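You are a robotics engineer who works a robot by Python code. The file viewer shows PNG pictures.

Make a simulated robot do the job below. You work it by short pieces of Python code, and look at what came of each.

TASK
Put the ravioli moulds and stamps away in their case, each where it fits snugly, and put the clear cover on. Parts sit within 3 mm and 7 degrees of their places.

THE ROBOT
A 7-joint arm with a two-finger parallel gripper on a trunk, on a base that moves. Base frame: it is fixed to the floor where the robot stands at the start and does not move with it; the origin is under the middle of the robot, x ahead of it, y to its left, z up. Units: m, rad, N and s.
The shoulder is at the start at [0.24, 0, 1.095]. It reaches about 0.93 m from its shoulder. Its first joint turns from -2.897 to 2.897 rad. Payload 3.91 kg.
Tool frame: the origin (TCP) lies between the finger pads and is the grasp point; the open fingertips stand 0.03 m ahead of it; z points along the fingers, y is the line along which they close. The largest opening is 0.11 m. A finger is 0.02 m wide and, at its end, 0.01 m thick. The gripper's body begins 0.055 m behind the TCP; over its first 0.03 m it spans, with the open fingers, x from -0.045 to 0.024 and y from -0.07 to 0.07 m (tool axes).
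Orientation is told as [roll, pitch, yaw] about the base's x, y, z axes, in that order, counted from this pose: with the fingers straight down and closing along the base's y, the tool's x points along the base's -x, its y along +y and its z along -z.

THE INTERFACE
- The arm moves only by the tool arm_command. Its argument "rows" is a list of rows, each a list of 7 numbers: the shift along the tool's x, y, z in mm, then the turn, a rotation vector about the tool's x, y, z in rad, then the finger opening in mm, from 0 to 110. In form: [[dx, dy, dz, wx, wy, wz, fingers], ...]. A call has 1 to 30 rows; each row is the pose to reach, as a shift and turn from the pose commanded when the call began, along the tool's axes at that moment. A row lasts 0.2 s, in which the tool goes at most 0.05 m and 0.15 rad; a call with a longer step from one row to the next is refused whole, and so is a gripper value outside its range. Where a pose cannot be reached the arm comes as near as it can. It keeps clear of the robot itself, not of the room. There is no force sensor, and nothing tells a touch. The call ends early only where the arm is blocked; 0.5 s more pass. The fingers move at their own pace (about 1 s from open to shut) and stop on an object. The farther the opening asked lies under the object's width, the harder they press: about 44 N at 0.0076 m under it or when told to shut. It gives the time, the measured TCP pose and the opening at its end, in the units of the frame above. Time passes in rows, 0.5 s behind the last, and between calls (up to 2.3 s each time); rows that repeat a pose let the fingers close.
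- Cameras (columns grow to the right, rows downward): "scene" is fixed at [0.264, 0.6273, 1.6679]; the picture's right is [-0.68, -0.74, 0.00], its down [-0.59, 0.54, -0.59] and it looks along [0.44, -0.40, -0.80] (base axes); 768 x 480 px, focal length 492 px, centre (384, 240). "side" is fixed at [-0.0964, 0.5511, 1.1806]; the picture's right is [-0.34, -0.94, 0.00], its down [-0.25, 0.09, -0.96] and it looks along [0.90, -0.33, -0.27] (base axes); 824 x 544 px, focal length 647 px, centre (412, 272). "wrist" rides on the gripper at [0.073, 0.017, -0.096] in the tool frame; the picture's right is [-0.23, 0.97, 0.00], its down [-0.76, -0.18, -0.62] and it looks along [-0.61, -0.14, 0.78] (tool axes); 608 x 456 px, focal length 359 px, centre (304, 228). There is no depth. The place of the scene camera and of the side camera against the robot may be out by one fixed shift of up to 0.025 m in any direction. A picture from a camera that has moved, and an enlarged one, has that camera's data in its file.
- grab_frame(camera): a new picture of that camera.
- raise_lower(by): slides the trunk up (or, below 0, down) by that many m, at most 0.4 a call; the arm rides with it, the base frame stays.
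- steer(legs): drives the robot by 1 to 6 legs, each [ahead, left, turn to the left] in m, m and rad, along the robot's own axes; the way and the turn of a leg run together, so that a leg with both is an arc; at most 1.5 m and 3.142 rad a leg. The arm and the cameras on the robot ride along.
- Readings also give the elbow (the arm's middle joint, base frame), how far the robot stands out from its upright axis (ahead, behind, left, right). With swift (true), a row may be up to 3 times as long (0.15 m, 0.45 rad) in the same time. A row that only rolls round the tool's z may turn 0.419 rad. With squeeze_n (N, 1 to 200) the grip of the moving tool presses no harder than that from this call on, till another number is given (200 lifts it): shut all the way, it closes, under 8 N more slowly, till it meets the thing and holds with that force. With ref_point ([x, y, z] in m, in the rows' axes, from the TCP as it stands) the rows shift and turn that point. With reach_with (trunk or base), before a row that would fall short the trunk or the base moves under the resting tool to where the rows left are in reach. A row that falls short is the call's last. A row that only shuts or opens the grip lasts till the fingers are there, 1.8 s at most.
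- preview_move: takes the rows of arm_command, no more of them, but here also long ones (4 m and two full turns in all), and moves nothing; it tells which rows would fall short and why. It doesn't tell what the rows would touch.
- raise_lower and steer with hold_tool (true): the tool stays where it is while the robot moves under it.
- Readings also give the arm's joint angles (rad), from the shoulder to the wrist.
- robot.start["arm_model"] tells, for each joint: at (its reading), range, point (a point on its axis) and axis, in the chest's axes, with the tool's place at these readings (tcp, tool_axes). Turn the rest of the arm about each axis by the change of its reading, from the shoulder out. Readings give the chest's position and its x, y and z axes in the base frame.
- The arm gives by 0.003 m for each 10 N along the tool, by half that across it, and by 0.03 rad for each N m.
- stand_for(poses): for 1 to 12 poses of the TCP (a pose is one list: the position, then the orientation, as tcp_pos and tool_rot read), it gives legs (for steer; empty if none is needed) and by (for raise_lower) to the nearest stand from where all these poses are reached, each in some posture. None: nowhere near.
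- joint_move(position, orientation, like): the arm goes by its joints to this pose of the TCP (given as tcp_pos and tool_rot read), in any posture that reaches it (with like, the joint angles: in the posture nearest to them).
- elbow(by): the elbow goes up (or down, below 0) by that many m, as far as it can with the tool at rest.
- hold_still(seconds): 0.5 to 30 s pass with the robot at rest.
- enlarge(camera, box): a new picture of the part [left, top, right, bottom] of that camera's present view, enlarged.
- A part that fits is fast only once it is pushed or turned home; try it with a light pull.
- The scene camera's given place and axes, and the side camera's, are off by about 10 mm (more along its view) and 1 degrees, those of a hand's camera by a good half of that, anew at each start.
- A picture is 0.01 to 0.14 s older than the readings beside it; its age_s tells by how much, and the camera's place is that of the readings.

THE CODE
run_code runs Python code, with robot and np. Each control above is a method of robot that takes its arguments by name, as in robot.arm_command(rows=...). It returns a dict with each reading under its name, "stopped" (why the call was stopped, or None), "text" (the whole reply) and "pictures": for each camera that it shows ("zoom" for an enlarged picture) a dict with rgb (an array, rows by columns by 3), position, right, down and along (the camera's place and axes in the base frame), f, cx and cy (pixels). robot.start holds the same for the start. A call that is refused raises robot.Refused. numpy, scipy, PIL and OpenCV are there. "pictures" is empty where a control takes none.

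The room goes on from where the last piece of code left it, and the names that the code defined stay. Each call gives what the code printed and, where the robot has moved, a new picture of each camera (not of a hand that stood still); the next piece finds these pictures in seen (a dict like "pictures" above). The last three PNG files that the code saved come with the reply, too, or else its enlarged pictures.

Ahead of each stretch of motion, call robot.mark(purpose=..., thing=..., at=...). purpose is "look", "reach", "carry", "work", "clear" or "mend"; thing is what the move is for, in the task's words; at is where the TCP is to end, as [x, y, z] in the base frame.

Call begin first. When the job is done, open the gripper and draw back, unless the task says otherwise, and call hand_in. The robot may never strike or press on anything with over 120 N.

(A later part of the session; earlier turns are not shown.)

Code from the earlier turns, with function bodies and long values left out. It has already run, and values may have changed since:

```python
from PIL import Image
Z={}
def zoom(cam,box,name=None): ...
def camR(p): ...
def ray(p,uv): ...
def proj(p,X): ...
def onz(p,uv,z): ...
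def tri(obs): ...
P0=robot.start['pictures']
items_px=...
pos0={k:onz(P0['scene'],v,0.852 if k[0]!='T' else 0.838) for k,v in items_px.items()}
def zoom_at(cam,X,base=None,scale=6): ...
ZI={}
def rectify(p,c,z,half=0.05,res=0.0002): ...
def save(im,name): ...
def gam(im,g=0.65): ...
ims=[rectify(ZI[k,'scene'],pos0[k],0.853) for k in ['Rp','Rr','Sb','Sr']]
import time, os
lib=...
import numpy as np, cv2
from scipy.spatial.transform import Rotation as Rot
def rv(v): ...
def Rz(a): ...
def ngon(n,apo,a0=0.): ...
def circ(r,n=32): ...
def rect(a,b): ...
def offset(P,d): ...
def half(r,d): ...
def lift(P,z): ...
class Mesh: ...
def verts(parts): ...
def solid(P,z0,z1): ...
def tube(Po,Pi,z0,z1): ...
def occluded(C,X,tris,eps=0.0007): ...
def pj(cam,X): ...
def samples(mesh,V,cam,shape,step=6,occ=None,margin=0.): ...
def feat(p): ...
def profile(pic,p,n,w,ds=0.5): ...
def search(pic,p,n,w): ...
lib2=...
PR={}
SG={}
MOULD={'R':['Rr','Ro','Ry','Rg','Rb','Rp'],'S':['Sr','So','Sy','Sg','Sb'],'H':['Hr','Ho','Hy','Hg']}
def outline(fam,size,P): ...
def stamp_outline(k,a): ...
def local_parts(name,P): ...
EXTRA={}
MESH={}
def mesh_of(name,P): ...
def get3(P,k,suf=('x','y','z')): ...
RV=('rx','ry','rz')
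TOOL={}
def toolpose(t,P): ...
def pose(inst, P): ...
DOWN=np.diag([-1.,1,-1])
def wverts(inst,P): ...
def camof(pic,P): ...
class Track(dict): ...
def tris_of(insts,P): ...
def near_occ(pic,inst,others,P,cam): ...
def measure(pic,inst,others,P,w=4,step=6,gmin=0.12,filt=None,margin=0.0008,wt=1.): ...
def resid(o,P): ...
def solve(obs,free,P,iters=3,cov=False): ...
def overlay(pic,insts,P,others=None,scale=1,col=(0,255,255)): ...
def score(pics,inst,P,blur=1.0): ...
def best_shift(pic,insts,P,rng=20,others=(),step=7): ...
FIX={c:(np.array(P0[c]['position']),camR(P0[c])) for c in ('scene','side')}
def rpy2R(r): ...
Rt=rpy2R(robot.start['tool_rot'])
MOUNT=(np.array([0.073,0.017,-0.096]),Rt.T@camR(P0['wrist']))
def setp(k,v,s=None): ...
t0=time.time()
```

```python
ITEMS=list(pos0.keys()); MO=[k for k in ITEMS if k[0]!='T']; ST=[k for k in ITEMS if k[0]=='T']
# board initial guess from the rectified view (z=0.853)
pb=zoom('scene',[355,100,535,240]); 
def r2w(u,v,z):
    X=np.array([0.76+0.2-v*0.0004,-0.04+0.2-u*0.0004,0.853]); return onz(pb,proj(pb,X)[0],z)
zt=0.848
cs=[r2w(45,290,zt),r2w(103,745,zt),r2w(925,645,zt),r2w(880,184,zt)]
print(np.array(cs)); c=np.mean(cs,0); e=cs[0]-cs[1]+cs[3]-cs[2]; a=np.arctan2(e[1],e[0])
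e2=cs[0]-cs[3]+cs[1]-cs[2]; a=np.arctan2(e2[1],e2[0])-np.pi/2; print(c,np.degrees(a),np.linalg.norm(e)/4,np.linalg.norm(e2)/4)
for k,v in {'board.x':c[0],'board.y':c[1],'board.a':a,'b.a1':np.linalg.norm(e)/4,'b.b1':np.linalg.norm(e2)/4,'b.z0':0.012,'b.z1':0.022,'sh':0.005,'fw':0.003,'fh':0.008}.items(): setp(k,v)
setp('b.a0',PR['b.a1']+0.009);setp('b.b0',PR['b.b1']+0.009)
def tob(X): return Rz(a).T@(X-c)
for k,(u,v,z) in {'PR':(264,361,0.878),'PS':(529,333,0.873),'PH':(803,305,0.868),'Ft':(214,626,0.856),'Fc':(421,600,0.856),'Fh':(627,574,0.856),'Fs':(830,549,0.856)}.items():
    q=tob(r2w(u,v,z)); print(k,q); setp(k+'.x',q[0]);setp(k+'.y',q[1])
for k,v in {'PR.s':0.0115,'PR.d':0.0051,'PS.s':0.012,'PS.d':0.0052,'PH.s':0.0005,'PH.d':0.0052,'Ft.s':0.013,'Fc.s':0.021,'Fh.s':0.019,'Fs.s':0.018}.items(): setp(k,v)
BO=['board','PR','PS','PH','Ft','Fc','Fh','Fs']
ALL=[(k,'table') for k in ITEMS+BO]
# moulds in the scene camera alone
for w in (5,4,3):
    obs=[measure(ZI[k,'scene'],(k,'table'),ALL,PR,w=w) for k in MO]
    solve(obs,[k+s for k in MO for s in ('.x','.y','.s')]+[k+'.a' for k in MO if k[0]!='R']+['wall','mh','H.r'],PR,2)
for k,o in zip(MO,obs):
    r=resid(o,PR); print(k,round(PR[k+'.s']*1000,2),len(r),np.round(np.median(np.abs(r)),2),best_shift(ZI[k,'side'],[(k,'table')],PR,40,ALL))
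print(PR['wall'],PR['mh'],PR['H.r'])
save(np.vstack([np.hstack([overlay(ZI[k,'scene'],ALL,PR) for k in ks]) for ks in (['Hg','Th'],['B1','B3'])]),'a.png')
```

```text
[[ 0.8476  0.139   0.848 ]
 [ 0.6644  0.1157  0.848 ]
 [ 0.7047 -0.2151  0.848 ]
 [ 0.8902 -0.197   0.848 ]]
[ 0.7767 -0.0394  0.848 ] 7.086711346763055 0.09274284900598169 0.1680001128926773
PR [0.0355 0.1078 0.03  ]
PS [ 0.0365 -0.0001  0.025 ]
PH [ 0.0371 -0.1128  0.02  ]
Ft [-0.054   0.1234  0.008 ]
Fc [-0.0539  0.0403  0.008 ]
Fh [-0.0537 -0.0425  0.008 ]
Fs [-0.0538 -0.124   0.008 ]
Rp 40.88 392 0.51 (array([0., 0.]), np.float64(0.6868595417725478))
Rb 35.92 319 0.46 (array([-4.,  4.]), np.float64(0.6923205430113425))
Rg 30.5 328 0.39 (array([-3.,  5.]), np.float64(0.6658826074623442))
Ry 25.59 189 0.33 (array([-6.,  5.]), np.float64(0.6893653227358728))
Ro 20.04 181 0.3 (array([ 6., -8.]), np.float64(0.699765575282714))
Rr 14.83 151 0.38 (array([ 5., -3.]), np.float64(0.6983020643018326))
Sb 37.0 363 0.65 (array([-5.,  1.]), np.float64(0.691958618814295))
Sg 31.46 346 0.37 (array([ 2., -5.]), np.float64(0.6646768984522328))
Sy 26.68 233 0.48 (array([-8.,  3.]), np.float64(0.6918675085352786))
So 21.06 308 0.47 (array([-1.,  3.]), np.float64(0.6975774002914205))
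Sr 15.9 165 0.37 (array([ 2., -5.]), np.float64(0.69593751631426))
Hg 18.2 292 0.24 (array([-2., -1.]), np.float64(0.6180470745896502))
Hy 13.06 261 0.35 (array([-2., -3.]), np.float64(0.6996785286685516))
Ho 7.92 193 0.42 (array([-5., -1.]), np.float64(0.6985117091160071))
Hr 2.53 183 0.42 (array([ 3., -4.]), np.float64(0.6957206013099999))
0.0024992044917792294 0.0258961802111782 0.02050235028217876
at 0 s; pictures: a.png
```

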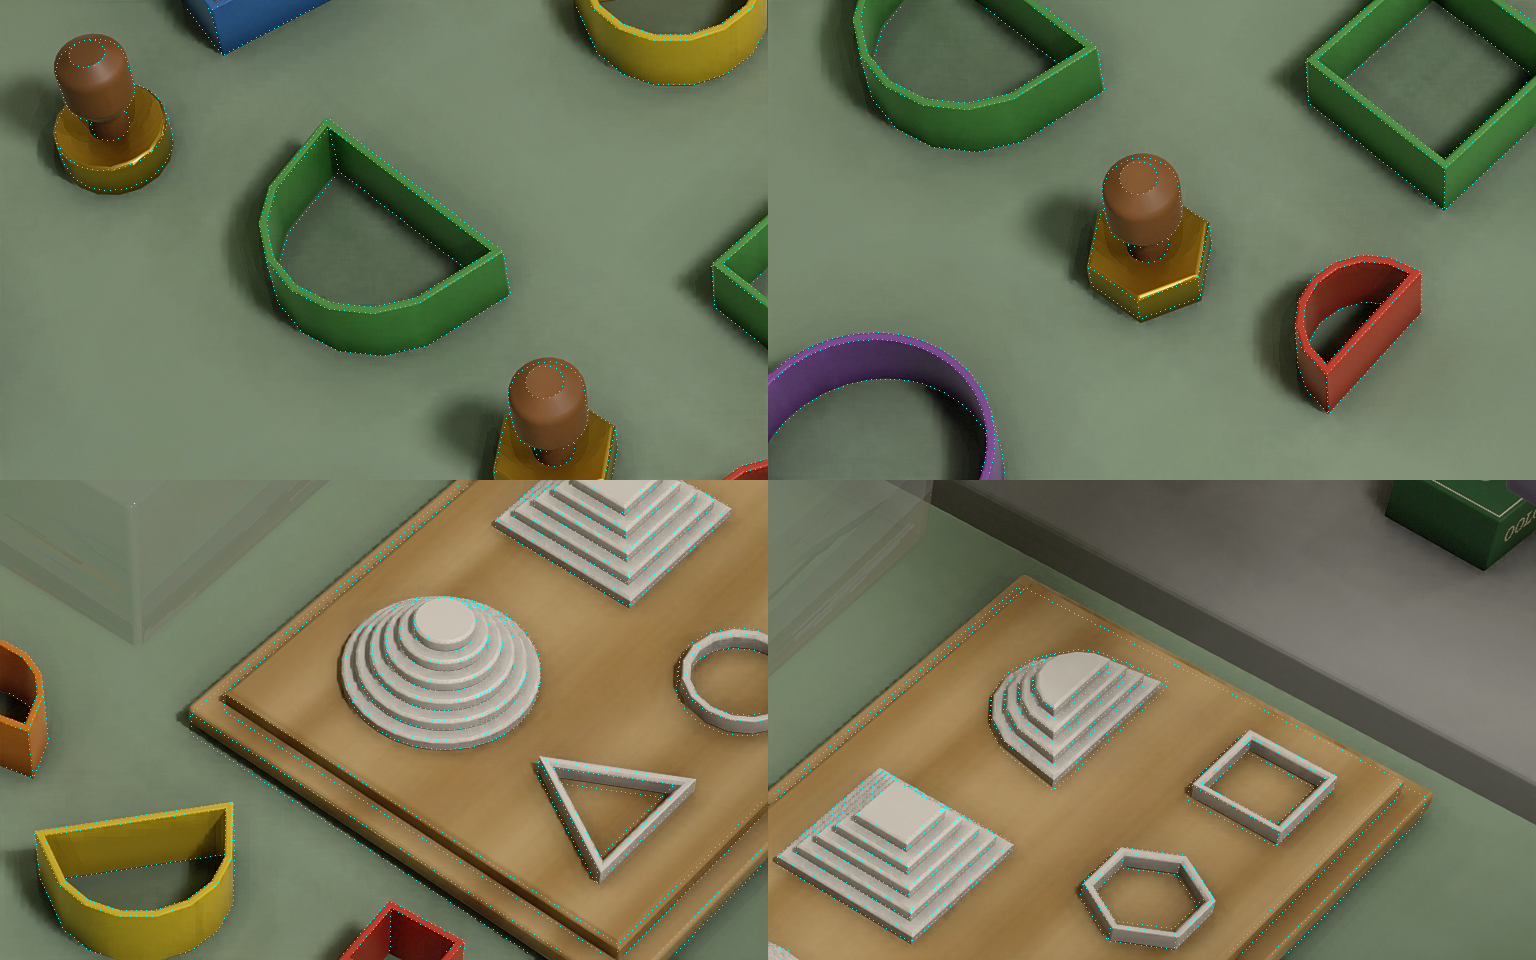

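```python
def measure_s(pic,inst,others,P,rng=12,group=None,**kw):
    sh,sc=best_shift(pic,group or [inst],P,rng,others)
    feat(pic); p2=dict(pic); p2['cx']=pic['cx']+sh[0]; p2['cy']=pic['cy']+sh[1]
    o=measure(p2,inst,others,P,**kw)
    if o is not None: o['cam']['cx']=pic['cx'];o['cam']['cy']=pic['cy']; o['shift']=sh; o['score']=sc
    return o
CAMP=lambda c:[c+'.'+a for a in ('x','y','z')+RV]
mo_free=[k+s for k in MO for s in ('.x','.y','.s')]+[k+'.a' for k in MO if k[0]!='R']+['wall','mh','H.r']
st_free=[k+s for k in ST for s in ('.x','.y','.s','.a')]+['th','k.r0','k.z0','k.r1','k.z1','k.z2','k.r3','k.z3']
bo_free=['board.x','board.y','board.a','b.a0','b.b0','b.a1','b.b1','b.z0','b.z1','sh','fw','fh']+[k+s for k in BO[1:] for s in ('.x','.y','.s')]+['PR.d','PS.d','PH.d']
for k in mo_free+st_free+bo_free+['tz']: SG[k]=(PR[k],0.05 if not k.endswith('.a') else 0.5)
for it in range(2):
    obs=[measure_s(ZI[k,c],(k,'table'),ALL,PR,w=3) for k in MO for c in ('scene','side')]
    for o in obs: o['sig']*=(4 if it==0 else 1)
    solve(obs,mo_free+['tz']+CAMP('scene')+CAMP('side'),PR,3)
print([ (k,round(PR[k],4)) for k in ['tz']+CAMP('scene')+CAMP('side')])
BV={'PR':'B1','PS':'B2','PH':'B3','Ft':'B4','Fc':'B5','Fh':'B5','Fs':'B6'}
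def board_obs(w,shift):
    f=measure_s if shift else measure
    L=[f(ZI[BV[k],c],(k,'table'),ALL,PR,w=w) for k in BV for c in ('scene','side')]
    L+=[measure(ZI[b,c],('board','table'),ALL,PR,w=w+2,step=12) for b in ('B1','B3','B4','B6') for c in ('scene','side')]
    return [o for o in L if o is not None]
for it in range(4):
    ob=board_obs(4,it<2); os_=[(measure_s if it<2 else measure)(ZI[k,c],(k,'table'),ALL,PR,w=5 if it<3 else 3) for k in ST for c in ('scene','side')]
    if it<2:
        for o in ob+os_: o['sig']*=3
    solve(ob+os_,st_free+bo_free,PR,2)
print([ (k,round(PR[k]*1000,2)) for k in st_free+bo_free])
save(np.vstack([np.hstack([overlay(ZI[k,'scene'],ALL,PR) for k in ks]) for ks in (['Tt','Th'],['B1','B3'])]),'a.png')
save(np.vstack([np.hstack([overlay(ZI[k,'side'],ALL,PR) for k in ks]) for ks in (['Tt','Th'],['B1','B3'])]),'b.png')
```

```text
[('tz', np.float64(0.8182)), ('scene.x', np.float64(0.0143)), ('scene.y', np.float64(0.0003)), ('scene.z', np.float64(0.0068)), ('scene.rx', np.float64(-0.0011)), ('scene.ry', np.float64(0.0249)), ('scene.rz', np.float64(0.005)), ('side.x', np.float64(-0.0051)), ('side.y', np.float64(-0.0031)), ('side.z', np.float64(-0.0058)), ('side.rx', np.float64(0.0043)), ('side.ry', np.float64(0.0008)), ('side.rz', np.float64(0.0031))]
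[('Tt.x', np.float64(1004.29)), ('Tt.y', np.float64(504.03)), ('Tt.s', np.float64(12.35)), ('Tt.a', np.float64(1788.38)), ('Tc.x', np.float64(891.03)), ('Tc.y', np.float64(401.14)), ('Tc.s', np.float64(19.35)), ('Tc.a', np.float64(-84.91)), ('Th.x', np.float64(687.17)), ('Th.y', np.float64(366.55)), ('Th.s', np.float64(18.2)), ('Th.a', np.float64(710.06)), ('Ts.x', np.float64(788.58)), ('Ts.y', np.float64(629.38)), ('Ts.s', np.float64(16.87)), ('Ts.a', np.float64(352.38)), ('th', np.float64(15.03)), ('k.r0', np.float64(6.84)), ('k.z0', np.float64(26.03)), ('k.r1', np.float64(12.27)), ('k.z1', np.float64(35.06)), ('k.z2', np.float64(51.37)), ('k.r3', np.float64(6.48)), ('k.z3', np.float64(56.79)), ('board.x', np.float64(777.27)), ('board.y', np.float64(-43.68)), ('board.a', np.float64(129.38)), ('b.a0', np.float64(102.46)), ('b.b0', np.float64(181.29)), ('b.a1', np.float64(90.8)), ('b.b1', np.float64(169.4)), ('b.z0', np.float64(10.7)), ('b.z1', np.float64(20.4)), ('sh', np.float64(5.12)), ('fw', np.float64(2.82)), ('fh', np.float64(7.15)), ('PR.x', np.float64(35.5)), ('PR.y', np.float64(112.08)), ('PR.s', np.float64(11.5)), ('PS.x', np.float64(35.27)), ('PS.y', np.float64(3.49)), ('PS.s', np.float64(12.65)), ('PH.x', np.float64(36.27)), ('PH.y', np.float64(-108.97)), ('PH.s', np.float64(-0.76)), ('Ft.x', np.float64(-54.16)), ('Ft.y', np.float64(124.05)), ('Ft.s', np.float64(14.01)), ('Fc.x', np.float64(-54.23)), ('Fc.y', np.float64(41.28)), ('Fc.s', np.float64(20.73)), ('Fh.x', np.float64(-54.32)), ('Fh.y', np.float64(-41.35)), ('Fh.s', np.float64(19.46)), ('Fs.x', np.float64(-54.41)), ('Fs.y', np.float64(-124.07)), ('Fs.s', np.float64(18.13)), ('PR.d', np.float64(5.18)), ('PS.d', np.float64(5.13)), ('PH.d', np.float64(5.15))]
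at 0 s; pictures: a.png, b.png
```

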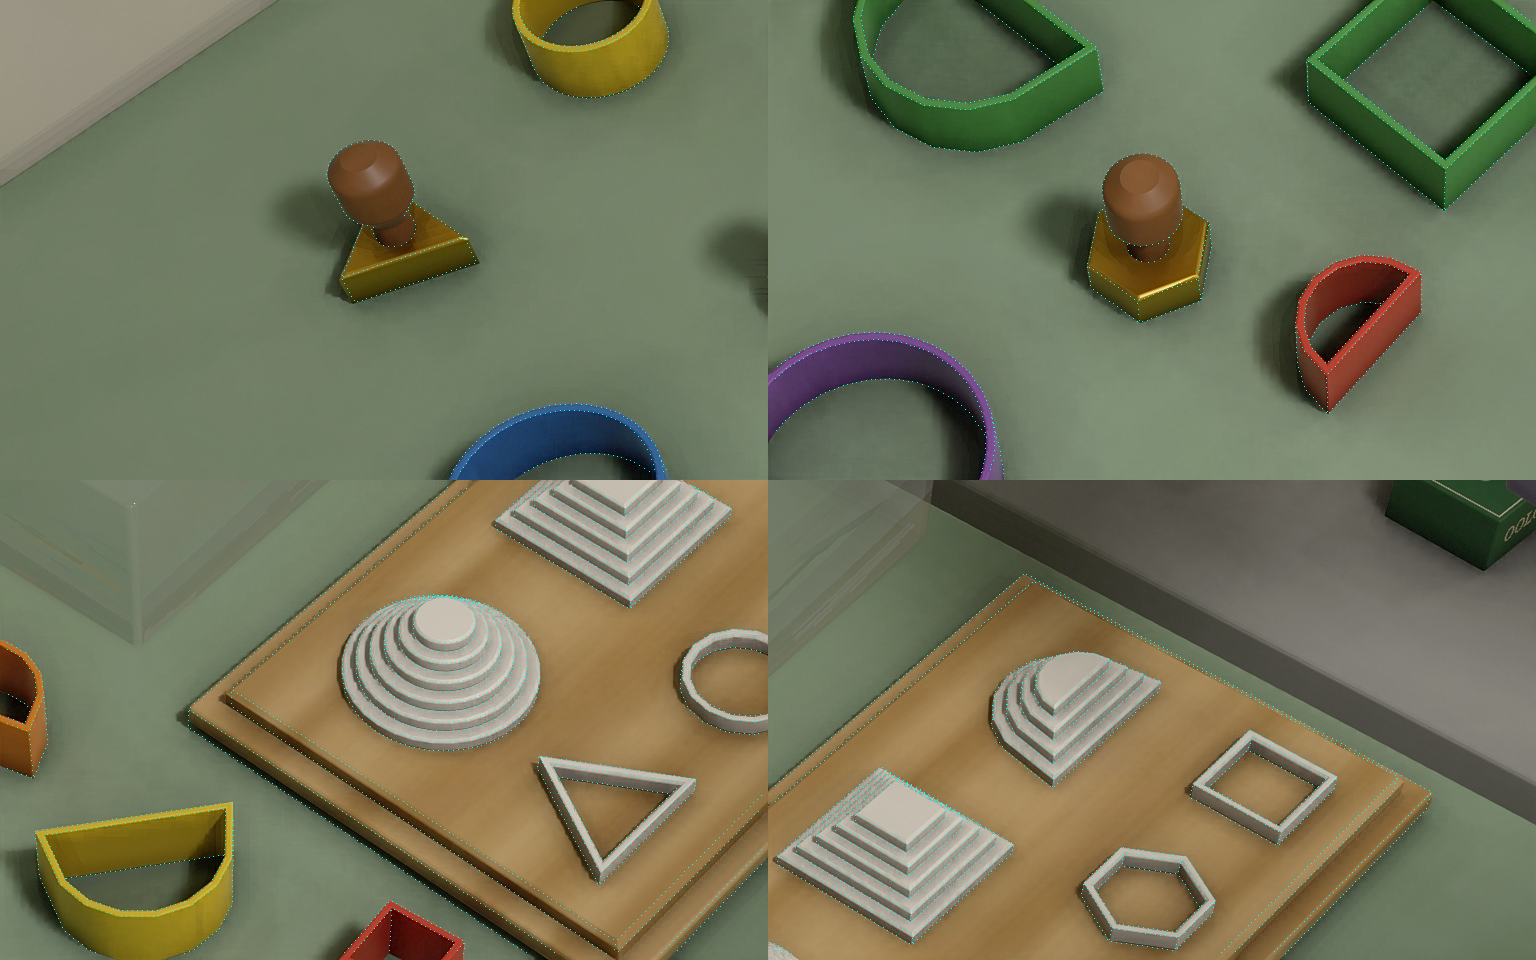

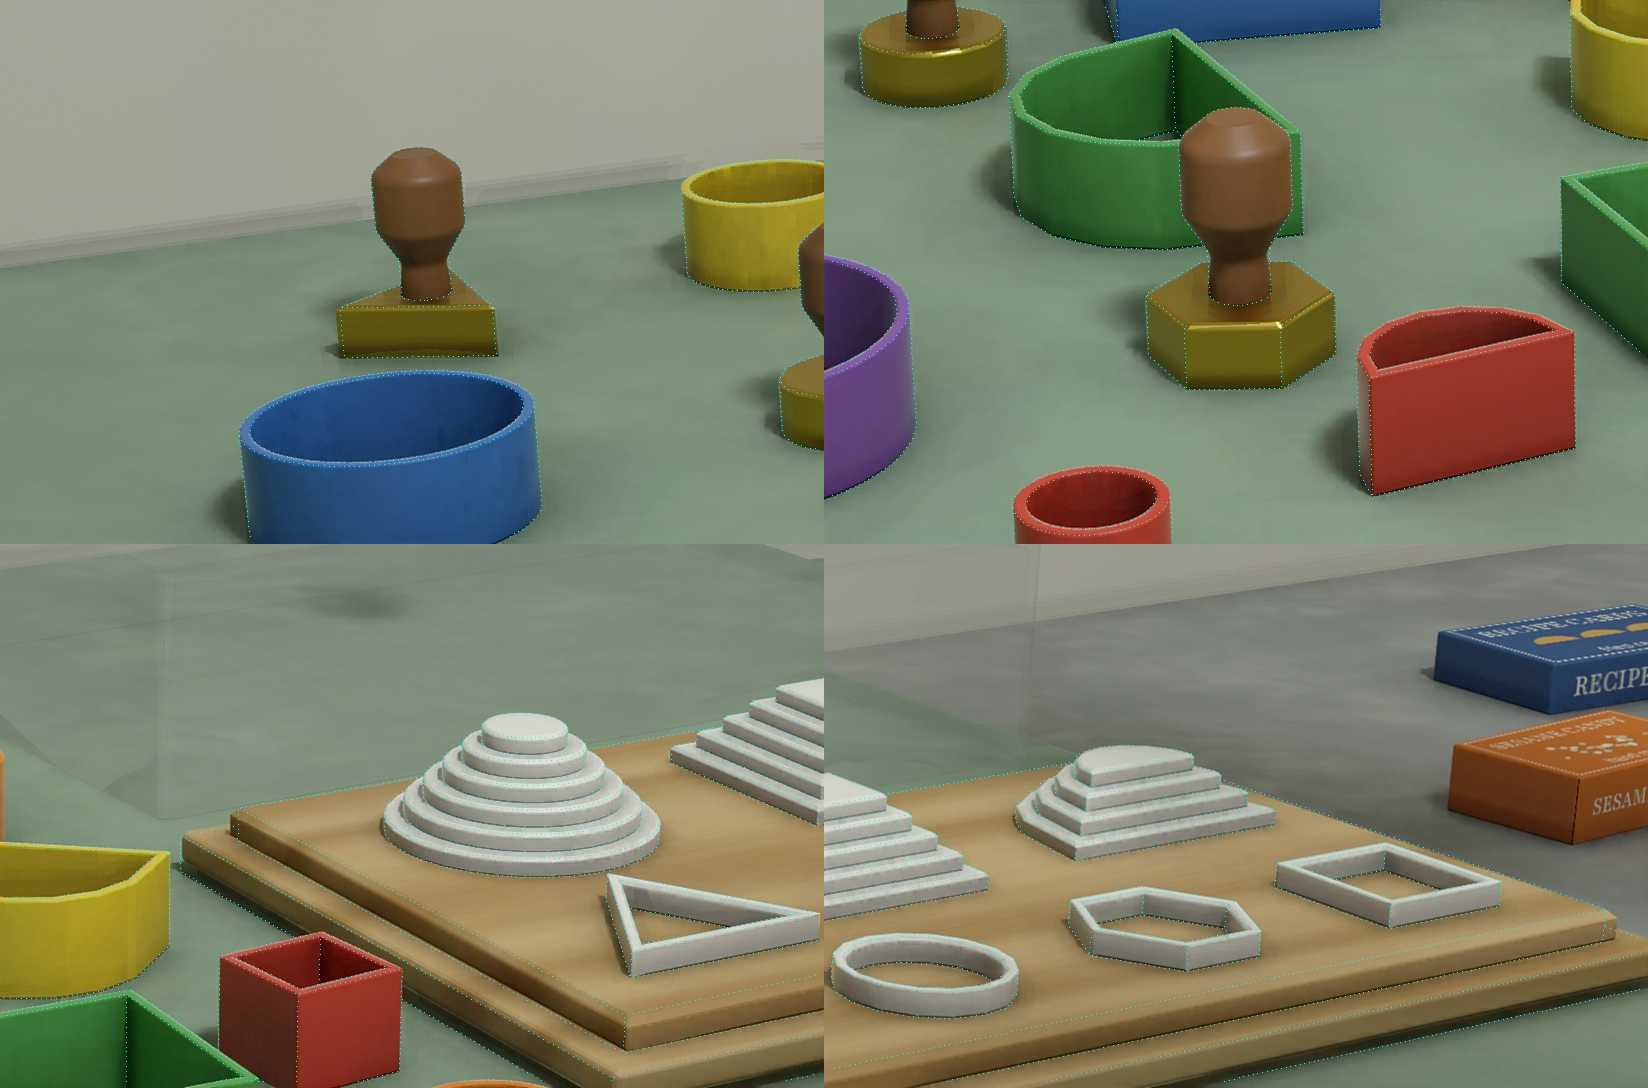

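```python
tp=np.array(robot.start['tcp_pos'])
G0={c:zoom_at(c,tp+np.array([0,0,0.02]),scale=5) for c in ('scene','side')}
save(cv2.resize(gam(G0['side']['rgb'],0.5),None,fx=1.6,fy=1.6,interpolation=cv2.INTER_CUBIC),'a.png')
save(cv2.resize(gam(G0['scene']['rgb'],0.5),None,fx=1.6,fy=1.6,interpolation=cv2.INTER_CUBIC),'b.png')
wl=zoom('wrist',[20,160,250,340]); wr=zoom('wrist',[400,100,608,280])
save(np.hstack([gam(wl['rgb'],0.5),gam(wr['rgb'],0.5)]),'c.png')
print([(k,round(PR[k+'.s']*1000,2)) for k in MO],PR['wall'],PR['mh'],PR['H.r'])
```

```text
[('Rp', np.float64(40.84)), ('Rb', np.float64(35.62)), ('Rg', np.float64(30.49)), ('Ry', np.float64(25.21)), ('Ro', np.float64(20.1)), ('Rr', np.float64(14.91)), ('Sb', np.float64(36.62)), ('Sg', np.float64(31.47)), ('Sy', np.float64(26.25)), ('So', np.float64(21.18)), ('Sr', np.float64(15.89)), ('Hg', np.float64(18.04)), ('Hy', np.float64(12.84)), ('Ho', np.float64(7.57)), ('Hr', np.float64(2.48))] 0.0025939884109451986 0.026711245379256444 0.02068686795542721
at 0 s; pictures: a.png, b.png, c.png
```

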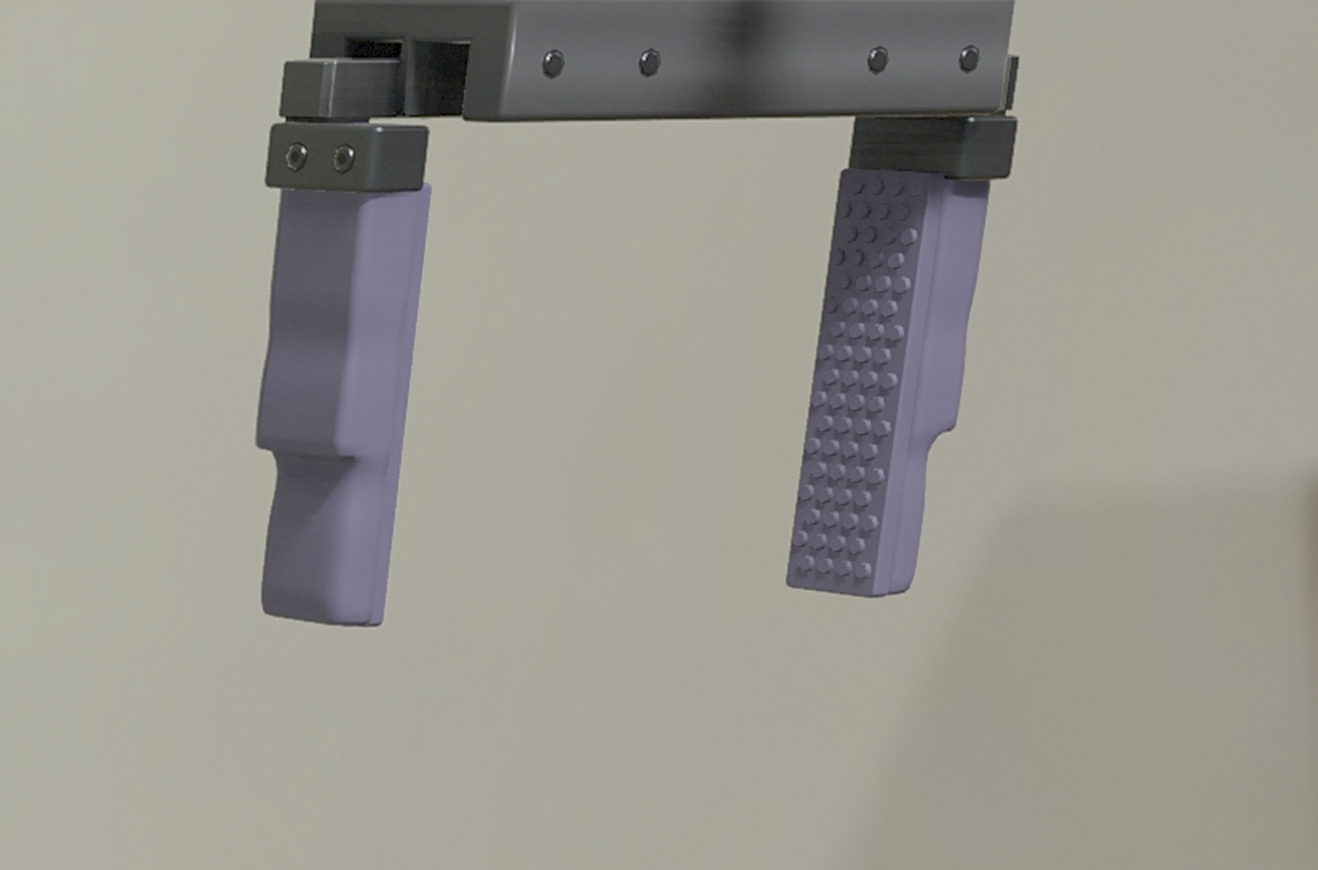

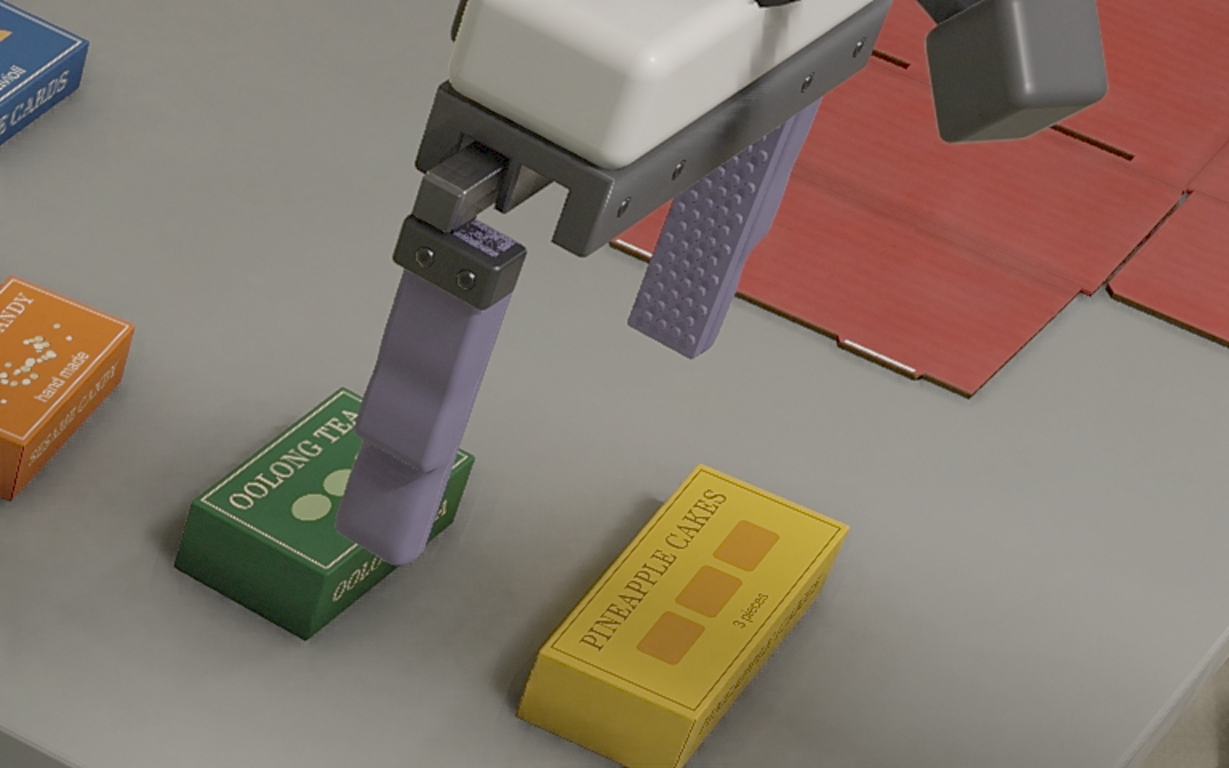

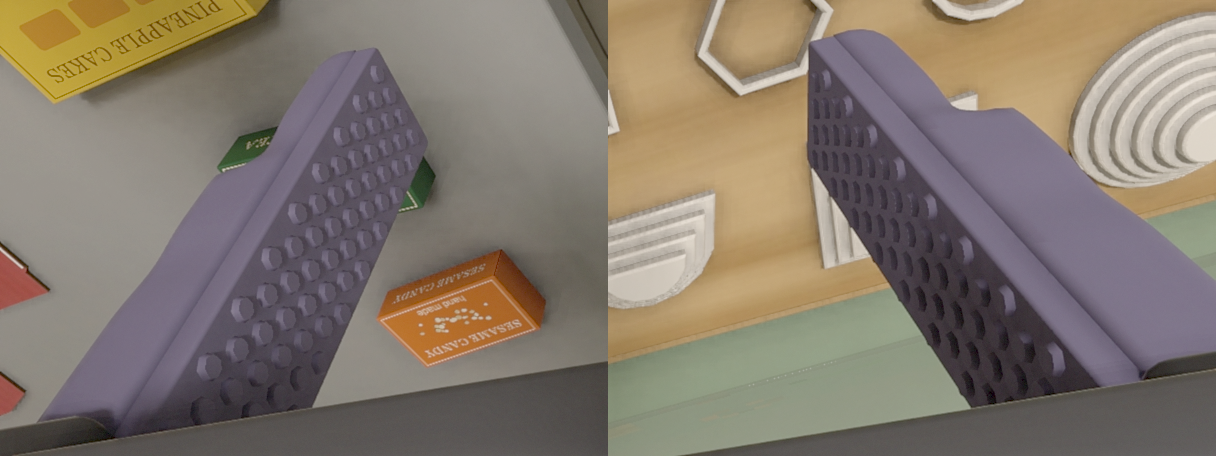

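```python
lib3=r'''
def box(x0,x1,y0,y1,z0,z1): return solid(np.array([[x1,y1],[x0,y1],[x0,y0],[x1,y0]],float),z0,z1)
def finger_parts(P,sg):
    e=P['f.e']; hx=P['f.hx']
    def bx(x0,x1,y0,y1,z0,z1):
        a,b=sorted((sg*y0,sg*y1)); return box(x0,x1,a,b,z0,z1)
    return [bx(-hx,hx,e,e+0.003,-0.043,P['f.z']),bx(-0.0102,0.0102,0.0035,0.0105,0.0,0.03),bx(-0.0102,0.0102,0.0035,0.016,-0.043,0.001),bx(-0.0125,0.0125,0.001,0.019,-0.055,-0.043)]
EXTRA['fP']=lambda P:finger_parts(P,1); EXTRA['fN']=lambda P:finger_parts(P,-1)
EXTRA['body']=lambda P:[box(-0.0225,P['g.x'],-0.068,0.068,-0.075,P['g.z']),box(-0.045,0.0225,-0.068,0.068,-0.102,-0.075),solid(circ(0.042,16),-0.17,-0.102)]
EXTRA['wcam']=lambda P:[box(0.062,0.105,-0.002,0.04,-0.13,-0.088)]
_pose0=pose
def pose(inst,P):
    name,wh=inst
    if name in ('fP','fN'):
        p,R=toolpose(wh[1],P); return p+R[:,1]*P[wh[1]+'.w']/2*(1 if name=='fP' else -1),R
    return _pose0(inst,P)
def grip_insts(t,cam): return [(n,('tool',t,None)) for n in (['fP','fN','body']+([] if cam=='wrist' else ['wcam']))]
def pad_filter(name):
    def f(s,m,V):
        # only edges of the pad plate's inner face, without its upper end
        inner=[2,3,6,7] if name=='fP' else [0,1,4,5]
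        k=np.isin(s['I'],inner)&np.isin(s['J'],inner)&~((s['I']<4)&(s['J']<4))
        return k&(s['t']>0.08)&(s['t']<0.93)
    return f
def add_tool(t,r,sp=0.001,sr=0.002):
    TOOL[t]=(np.array(r['tcp_pos'],float),rpy2R(r['tool_rot']))
    for a in 'xyz': setp(t+'.'+a,0,sp)
    for a in RV: setp(t+'.'+a,0,sr)
    setp(t+'.w',r['gripper_width'],0.0005)
def ptobs(pic,fun,uv,sig=1.5):
    cam={a:pic[a] for a in ('cam','f','cx','cy','t') if a in pic}
    return dict(fun=lambda P:(pj(camof(cam,P),fun(P)[None])[0]-np.array(uv)),w=np.ones(2)/sig,sig=1e3)
'''
open('lib3.py','w').write(lib3); exec(lib3)
setp('f.e',0.0,0.0007);setp('f.hx',0.01,0.0005);setp('f.z',0.03,0.0004);setp('g.x',0.0225,0.003);setp('g.z',-0.055,0.003)
add_tool('t0',robot.start)
for c in G0: G0[c]['cam']=c
W0=dict(P0['wrist']); w0=Z['w0']
for p in (wl,wr,w0,W0): p['cam']='wrist';p['t']='t0'
def tpnt(t,x):
    def f(P):
        p,R=toolpose(t,P); return p+R@np.array(x)
    return f
po=[ptobs(G0['side'],tpnt('t0',(-.01,-.055,.03)),np.array((786,585))/1.6),ptobs(G0['side'],tpnt('t0',(.01,-.055,.03)),np.array((875,598))/1.6),ptobs(G0['side'],tpnt('t0',(.01,.055,.03)),np.array((383,626))/1.6),
ptobs(G0['scene'],tpnt('t0',(-.01,-.055,.03)),np.array((626,323))/1.6),ptobs(G0['scene'],tpnt('t0',(.01,-.055,.03)),np.array((692,359))/1.6),
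ptobs(wl,tpnt('t0',(.01,-.055,.03)),(377,47),3),ptobs(wl,tpnt('t0',(-.01,-.055,.03)),(428,148),3),ptobs(wr,tpnt('t0',(.01,.055,.03)),(200,42),3),ptobs(wr,tpnt('t0',(-.01,.055,.03)),(199,158),3)]
def vpnt(inst,i): return lambda P:wverts(inst,P)[i]
print(pj(camof(w0,PR),wverts(('Fs','table'),PR)[4:8]),pj(camof(w0,PR),wverts(('Fh','table'),PR)[6:12]))
print([resid(o,PR) for o in po])
save(cv2.resize(gam(w0['rgb']),None,fx=2,fy=2,interpolation=cv2.INTER_CUBIC),'a.png')
```

```text
[[156.8204 299.8413]
 [137.1611 240.1656]
 [ 67.3018 263.4111]
 [ 90.8151 320.2715]] [[282.8664 263.0061]
 [300.3848 222.0342]
 [270.4069 193.6331]
 [222.8567 209.4905]
 [208.4618 251.5107]
 [238.4071 276.7347]]
[array([14.4398, 36.5085]), array([14.7049, 36.7237]), array([17.0145, 38.2373]), array([23.9451, 77.8672]), array([24.1826, 79.0733]), array([10.4234, 14.7351]), array([11.6636,  9.1809]), array([-6.2519, 23.8611]), array([-6.6096, 26.2237])]
at 0 s; pictures: a.png
```

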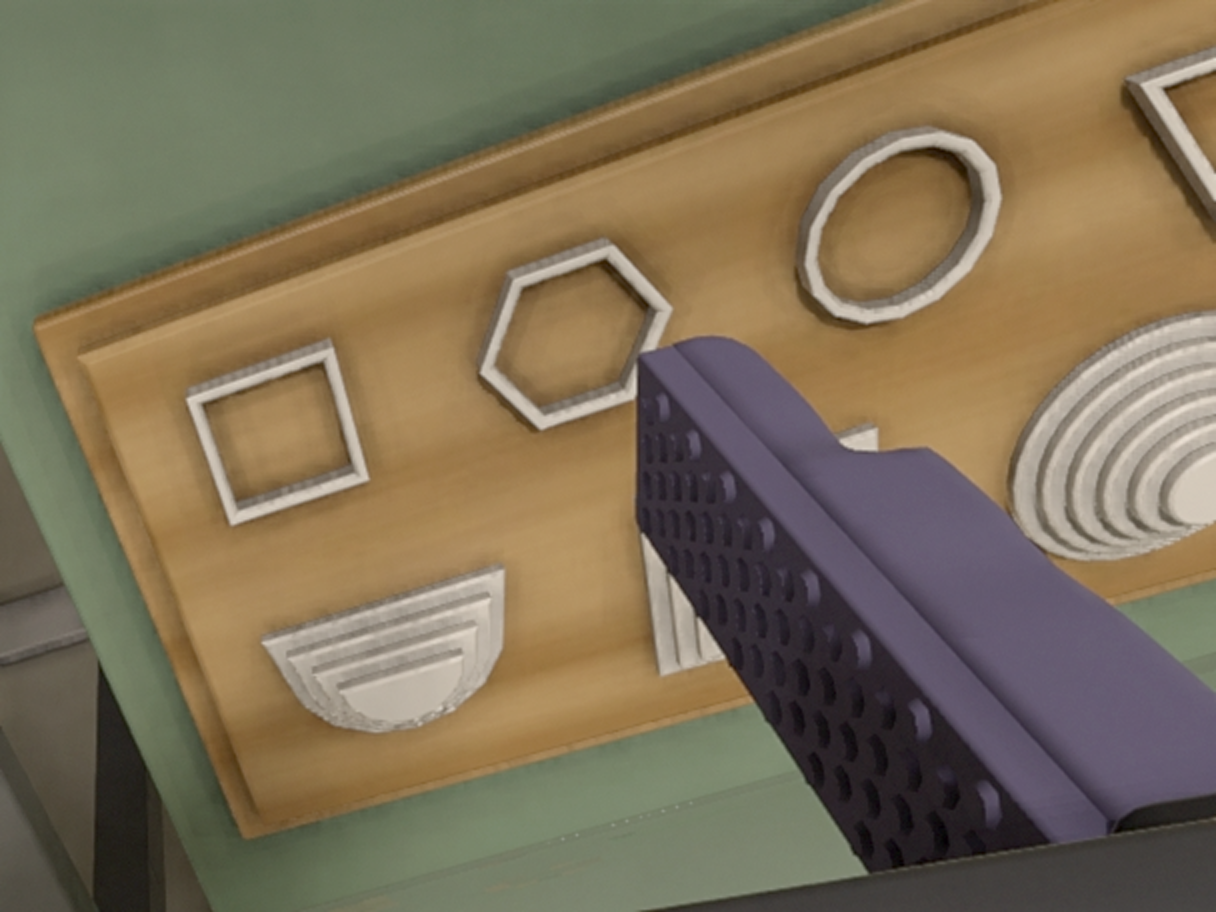

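```python
po+=[ptobs(w0,vpnt(('Fs','table'),4+i),np.array(uv)/2) for i,uv in enumerate([(369,481),(332,348),(186,398),(231,526)])]
po+=[ptobs(w0,vpnt(('Fh','table'),6+i),np.array(uv)/2) for i,uv in [(1,(672,309)),(2,(611,248)),(3,(511,281)),(4,(479,373)),(5,(541,430))]]
po+=[ptobs(w0,vpnt(('Ft','table'),3+0),(1127/2,81/2))][:0]
TP=lambda t:[t+'.'+a for a in ('x','y','z')+RV+('w',)]
for k in mo_free+st_free+bo_free+['tz']: SG[k]=(PR[k],0.2 if not k.endswith('.a') else 0.5)
def static_obs():
    L=[measure(ZI[k,c],(k,'table'),ALL,PR,w=3) for k in ITEMS for c in ('scene','side')]
    return [o for o in L if o is not None]+board_obs(3,False)
OB0=static_obs()
FREE0=mo_free+st_free+bo_free+['tz']+CAMP('scene')+CAMP('side')+CAMP('wrist')+TP('t0')
t0=time.time(); solve(OB0+po,FREE0,PR,5); print(time.time()-t0)
print([np.round(resid(o,PR),1) for o in po])
def show(keys): print({k:round(float(PR[k])*1000,2) for k in keys})
show(['tz']+CAMP('scene')+CAMP('side')+CAMP('wrist')+TP('t0'))
def finger_obs(pic,t,others,w=3,wt=1.):
    gi=grip_insts(t,pic['cam']); L=[]
    for inst in gi[:2]:
        o=measure(pic,inst,gi+list(others),PR,w=w,filt=pad_filter(inst[0]),margin=0,wt=wt,step=5)
        if o is not None: L.append(o)
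    return L
for it in range(2):
    gi=grip_insts('t0','wrist')
    OG0=sum([finger_obs(p,'t0',[],w=4) for p in (G0['scene'],G0['side'],wl,wr)],[])
    OW0=[o for o in [measure(w0,(k,'table'),ALL+gi,PR,w=3,margin=0.004) for k in BO] if o is not None]
    sd=solve(OB0+OG0+OW0,FREE0+['f.e','f.hx','f.z'],PR,3,cov=True)
show(['tz']+CAMP('scene')+CAMP('side')+CAMP('wrist')+TP('t0')+['f.e','f.hx','f.z'])
print({k:round(sd[k]*1000,2) for k in ['tz','Rr.x','Rr.y','board.x','board.y','board.a']+CAMP('wrist')})
print([(o['inst'][0],len(o['t']),round(float(np.median(np.abs(resid(o,PR)))),2)) for o in OG0+OW0])
save(np.hstack([overlay(p,ALL+grip_insts('t0','wrist'),PR) for p in (w0,wl)]),'a.png')
save(np.hstack([overlay(G0[c],grip_insts('t0',c),PR)[:480] for c in G0]),'b.png')
for k in ITEMS: print(k,round(PR[k+'.x'],4),round(PR[k+'.y'],4),round(np.degrees(PR[k+'.a']),1),round(PR[k+'.s']*1000,2))
show(bo_free+['wall','mh'])
```

```text
4.5227110385894775
[array([-1.1,  0.1]), array([-0.1, -0.5]), array([ 0.6, -0. ]), array([-0.2,  0.2]), array([1.3, 1.1]), array([-1.2, -0.7]), array([ 2.1, -1.9]), array([-0.4, -1.9]), array([-0.8,  5.9]), array([-0.1,  0. ]), array([ 0.3, -0. ]), array([0. , 0.7]), array([-0.1,  0.2]), array([-0.3, -0.2]), array([ 0.4, -1.5]), array([ 0.7, -0.5]), array([0.2, 0.3]), array([-0.9,  0. ])]
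{'tz': 823.94, 'scene.x': 3.62, 'scene.y': -12.07, 'scene.z': -29.36, 'scene.rx': -1.19, 'scene.ry': 22.88, 'scene.rz': -1.77, 'side.x': 3.55, 'side.y': -8.96, 'side.z': -17.9, 'side.rx': 3.99, 'side.ry': -0.08, 'side.rz': -4.04, 'wrist.x': -5.29, 'wrist.y': -1.84, 'wrist.z': 0.48, 'wrist.rx': -10.68, 'wrist.ry': 10.31, 'wrist.rz': 1.01, 't0.x': -0.0, 't0.y': 0.07, 't0.z': 0.15, 't0.rx': 0.07, 't0.ry': 0.77, 't0.rz': 0.5, 't0.w': 110.2}
{'tz': 821.04, 'scene.x': 1.1, 'scene.y': -0.92, 'scene.z': -22.52, 'scene.rx': -1.69, 'scene.ry': 22.15, 'scene.rz': -4.56, 'side.x': -3.18, 'side.y': 2.06, 'side.z': -16.66, 'side.rx': 3.8, 'side.ry': -0.21, 'side.rz': -6.99, 'wrist.x': -4.32, 'wrist.y': -0.8, 'wrist.z': -0.76, 'wrist.rx': -5.05, 'wrist.ry': 7.32, 'wrist.rz': 2.76, 't0.x': 0.02, 't0.y': -0.01, 't0.z': 0.12, 't0.rx': 1.58, 't0.ry': 1.68, 't0.rz': 0.78, 't0.w': 110.34, 'f.e': 0.56, 'f.hx': 9.64, 'f.z': 29.99}
{'tz': np.float64(2.28), 'Rr.x': np.float64(1.7), 'Rr.y': np.float64(5.22), 'board.x': np.float64(1.53), 'board.y': np.float64(1.63), 'board.a': np.float64(2.08), 'wrist.x': np.float64(0.6), 'wrist.y': np.float64(0.24), 'wrist.z': np.float64(1.15), 'wrist.rx': np.float64(0.89), 'wrist.ry': np.float64(1.08), 'wrist.rz': np.float64(1.12)}
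[('fP', 30, 0.11), ('fN', 51, 0.14), ('fP', 46, 0.05), ('fN', 96, 0.07), ('fN', 155, 0.09), ('fP', 160, 0.16), ('board', 520, 0.47), ('PR', 239, 0.5), ('PS', 48, 0.98), ('PH', 223, 0.72), ('Ft', 49, 0.18), ('Fc', 141, 0.35), ('Fh', 123, 0.28), ('Fs', 135, 0.23)]
Rp 0.6566 0.4813 0.0 39.38
Rb 0.8322 0.5181 0.0 34.36
Rg 0.6476 0.6478 0.0 29.37
Ry 1.0042 0.4002 0.0 24.33
Ro 0.5803 0.1878 0.0 19.37
Rr 0.5486 0.4264 0.0 14.35
Sb 0.8963 0.3121 83.1 35.34
Sg 0.6443 0.26 4.8 30.34
Sy 1.0324 0.2614 65.7 25.33
So 0.5561 0.6095 37.6 20.39
Sr 0.6789 0.1859 12.6 15.32
Hg 0.7588 0.3719 96.7 17.4
Hy 0.7651 0.2267 148.7 12.38
Ho 0.8723 0.2121 292.0 7.3
Hr 0.5982 0.3426 8.4 2.37
Tt 0.9665 0.4999 101.7 12.21
Tc 0.8563 0.4017 -7.0 18.69
Th 0.659 0.3704 40.1 17.54
Ts 0.7593 0.6228 19.6 16.26
{'board.x': 742.47, 'board.y': -26.21, 'board.a': 120.2, 'b.a0': 98.94, 'b.b0': 174.95, 'b.a1': 87.71, 'b.b1': 163.48, 'b.z0': 10.32, 'b.z1': 19.66, 'sh': 4.97, 'fw': 2.8, 'fh': 6.88, 'PR.x': 34.24, 'PR.y': 108.04, 'PR.s': 11.17, 'PS.x': 34.06, 'PS.y': 3.36, 'PS.s': 12.2, 'PH.x': 34.97, 'PH.y': -105.49, 'PH.s': -0.82, 'Ft.x': -52.41, 'Ft.y': 119.91, 'Ft.s': 13.44, 'Fc.x': -52.4, 'Fc.y': 39.97, 'Fc.s': 19.96, 'Fh.x': -52.46, 'Fh.y': -39.92, 'Fh.s': 18.71, 'Fs.x': -52.54, 'Fs.y': -119.79, 'Fs.s': 17.46, 'PR.d': 4.99, 'PS.d': 4.92, 'PH.d': 4.97, 'wall': 2.48, 'mh': 25.79}
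at 0 s; pictures: a.png, b.png
```

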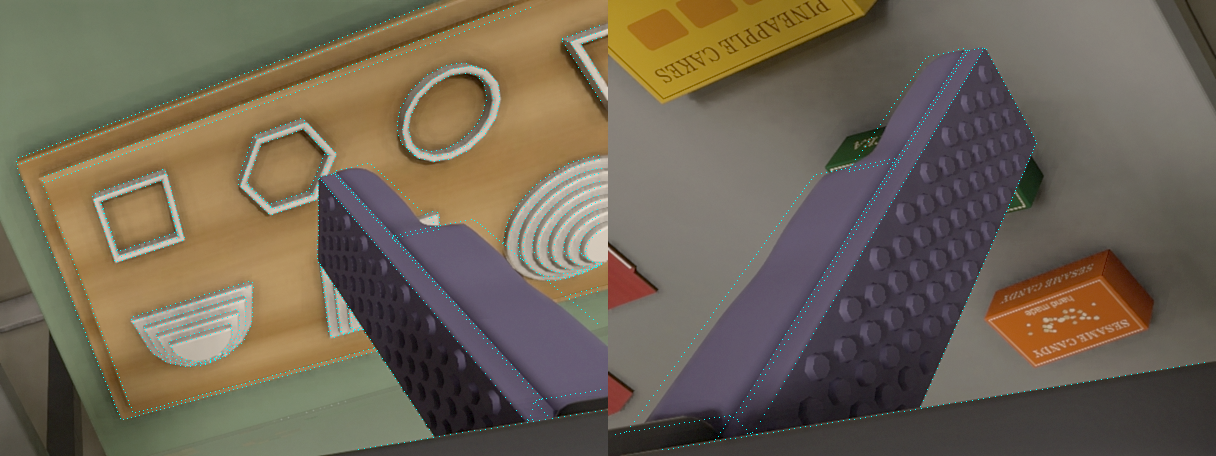

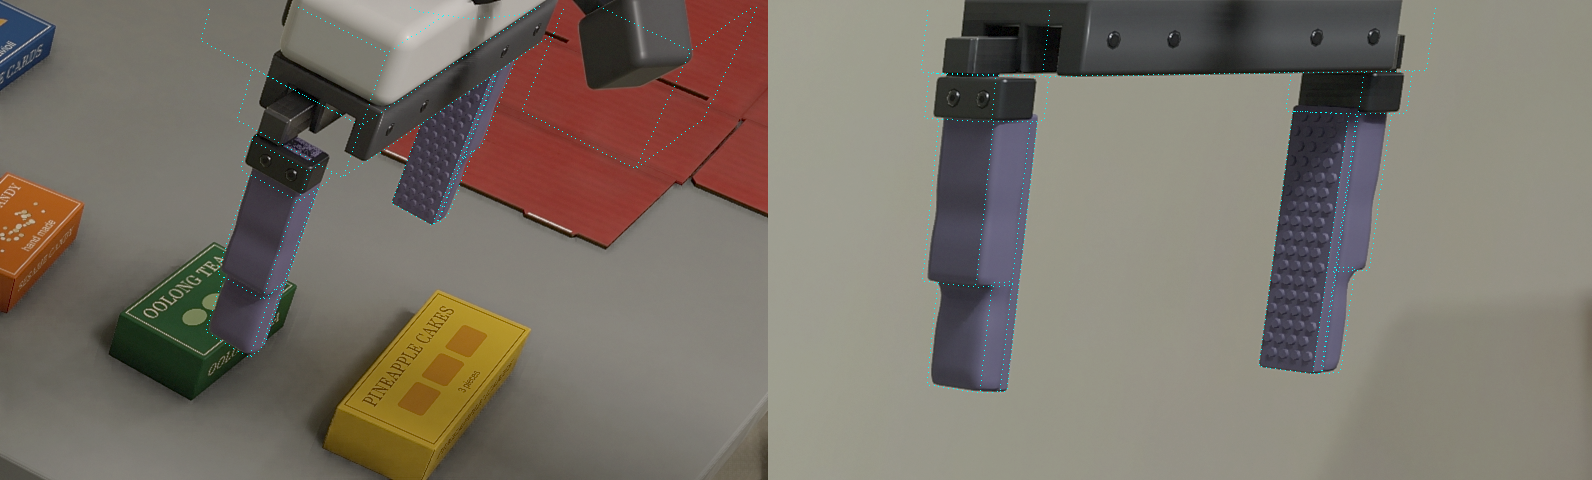

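```python
for c in ('scene','side'): P0[c]['cam']=c
def cray(pic,uv):
    C,R,f,cx,cy=camof(pic,PR); d=R@np.array([(uv[0]-cx)/f,(uv[1]-cy)/f,1]); return C,d/np.linalg.norm(d)
def conz(pic,uv,z):
    o,d=cray(pic,uv); return o+d*(z-o[2])/d[2]
def ctri(obs):
    A=np.zeros((3,3));b=np.zeros(3)
    for p,uv in obs:
        o,d=cray(p,uv);M=np.eye(3)-np.outer(d,d);A+=M;b+=M@o
    X=np.linalg.solve(A,b); return X,[np.round(pj(camof(p,PR),X[None])[0]-uv,1) for p,uv in obs]
tz=PR['tz']
for uv in [(554,160),(265,480),(365,59),(0,303)]: print('table',conz(P0['scene'],uv,tz))
print('robot foot',conz(P0['scene'],(586,425),0.02),'leg feet',conz(P0['scene'],(471,320),0),conz(P0['scene'],(513,303),0))
print('knob',ctri([(P0['scene'],(369.5,88)),(P0['side'],(489,224))]))
def cz(cam,box):
    p=zoom(cam,box); p['cam']=cam; return p
C1=cz('scene',[280,45,450,180]); C2=cz('side',[380,205,600,315]); C3=cz('scene',[560,100,768,480])
def stretch(im,lo=1,hi=99):
    g=cv2.GaussianBlur(im.astype(np.float32),(0,0),0.8); a,b=np.percentile(g,lo),np.percentile(g,hi); return np.clip((g-a)/(b-a)*255,0,255).astype(np.uint8)
save(cv2.resize(stretch(C1['rgb'],8,92),None,fx=1.6,fy=1.6),'a.png'); save(cv2.resize(stretch(C2['rgb'],15,97),None,fx=1.6,fy=1.6),'b.png'); save(gam(C3['rgb'],0.5),'c.png')
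poses=[[1.032,0.261,0.86,0,0,-0.42],[1.004,0.40,0.86,0,0,-1.0],[0.9665,0.5,0.885,0,0,-1.0],[0.98,-0.01,0.94,0,0,-1.45],[0.58,0.188,0.86,0,0,-1.45],[0.549,0.426,0.86,0,0,-1.45],[0.556,0.61,0.86,0,0,-0.9],[0.705,-0.15,0.9,0,0,-1.45],[0.79,-0.127,0.88,0,0,-1.45],[0.759,0.623,0.885,0,0,-1.2]]
r=robot.stand_for(poses=poses); print(r['text'])
```

```text
table [ 0.5895 -0.2371  0.821 ]
table [0.4806 0.6552 0.821 ]
table [ 1.1791 -0.167   0.821 ]
table [1.0621 0.8432 0.821 ]
robot foot [ 0.1253 -0.1675  0.02  ] leg feet [ 0.6274 -0.1844  0.    ] [ 0.567  -0.3557  0.    ]
knob (array([ 0.9784, -0.0043,  0.9199]), [array([-0.3,  0.2]), array([ 0.4, -0.1])])
legs: [[0.225, 0.075, 0.0], [0.0, 0.0, 0.524]]
by: -0.3
at 0 s; pictures: scene, wrist, side, a.png, b.png, c.png
```

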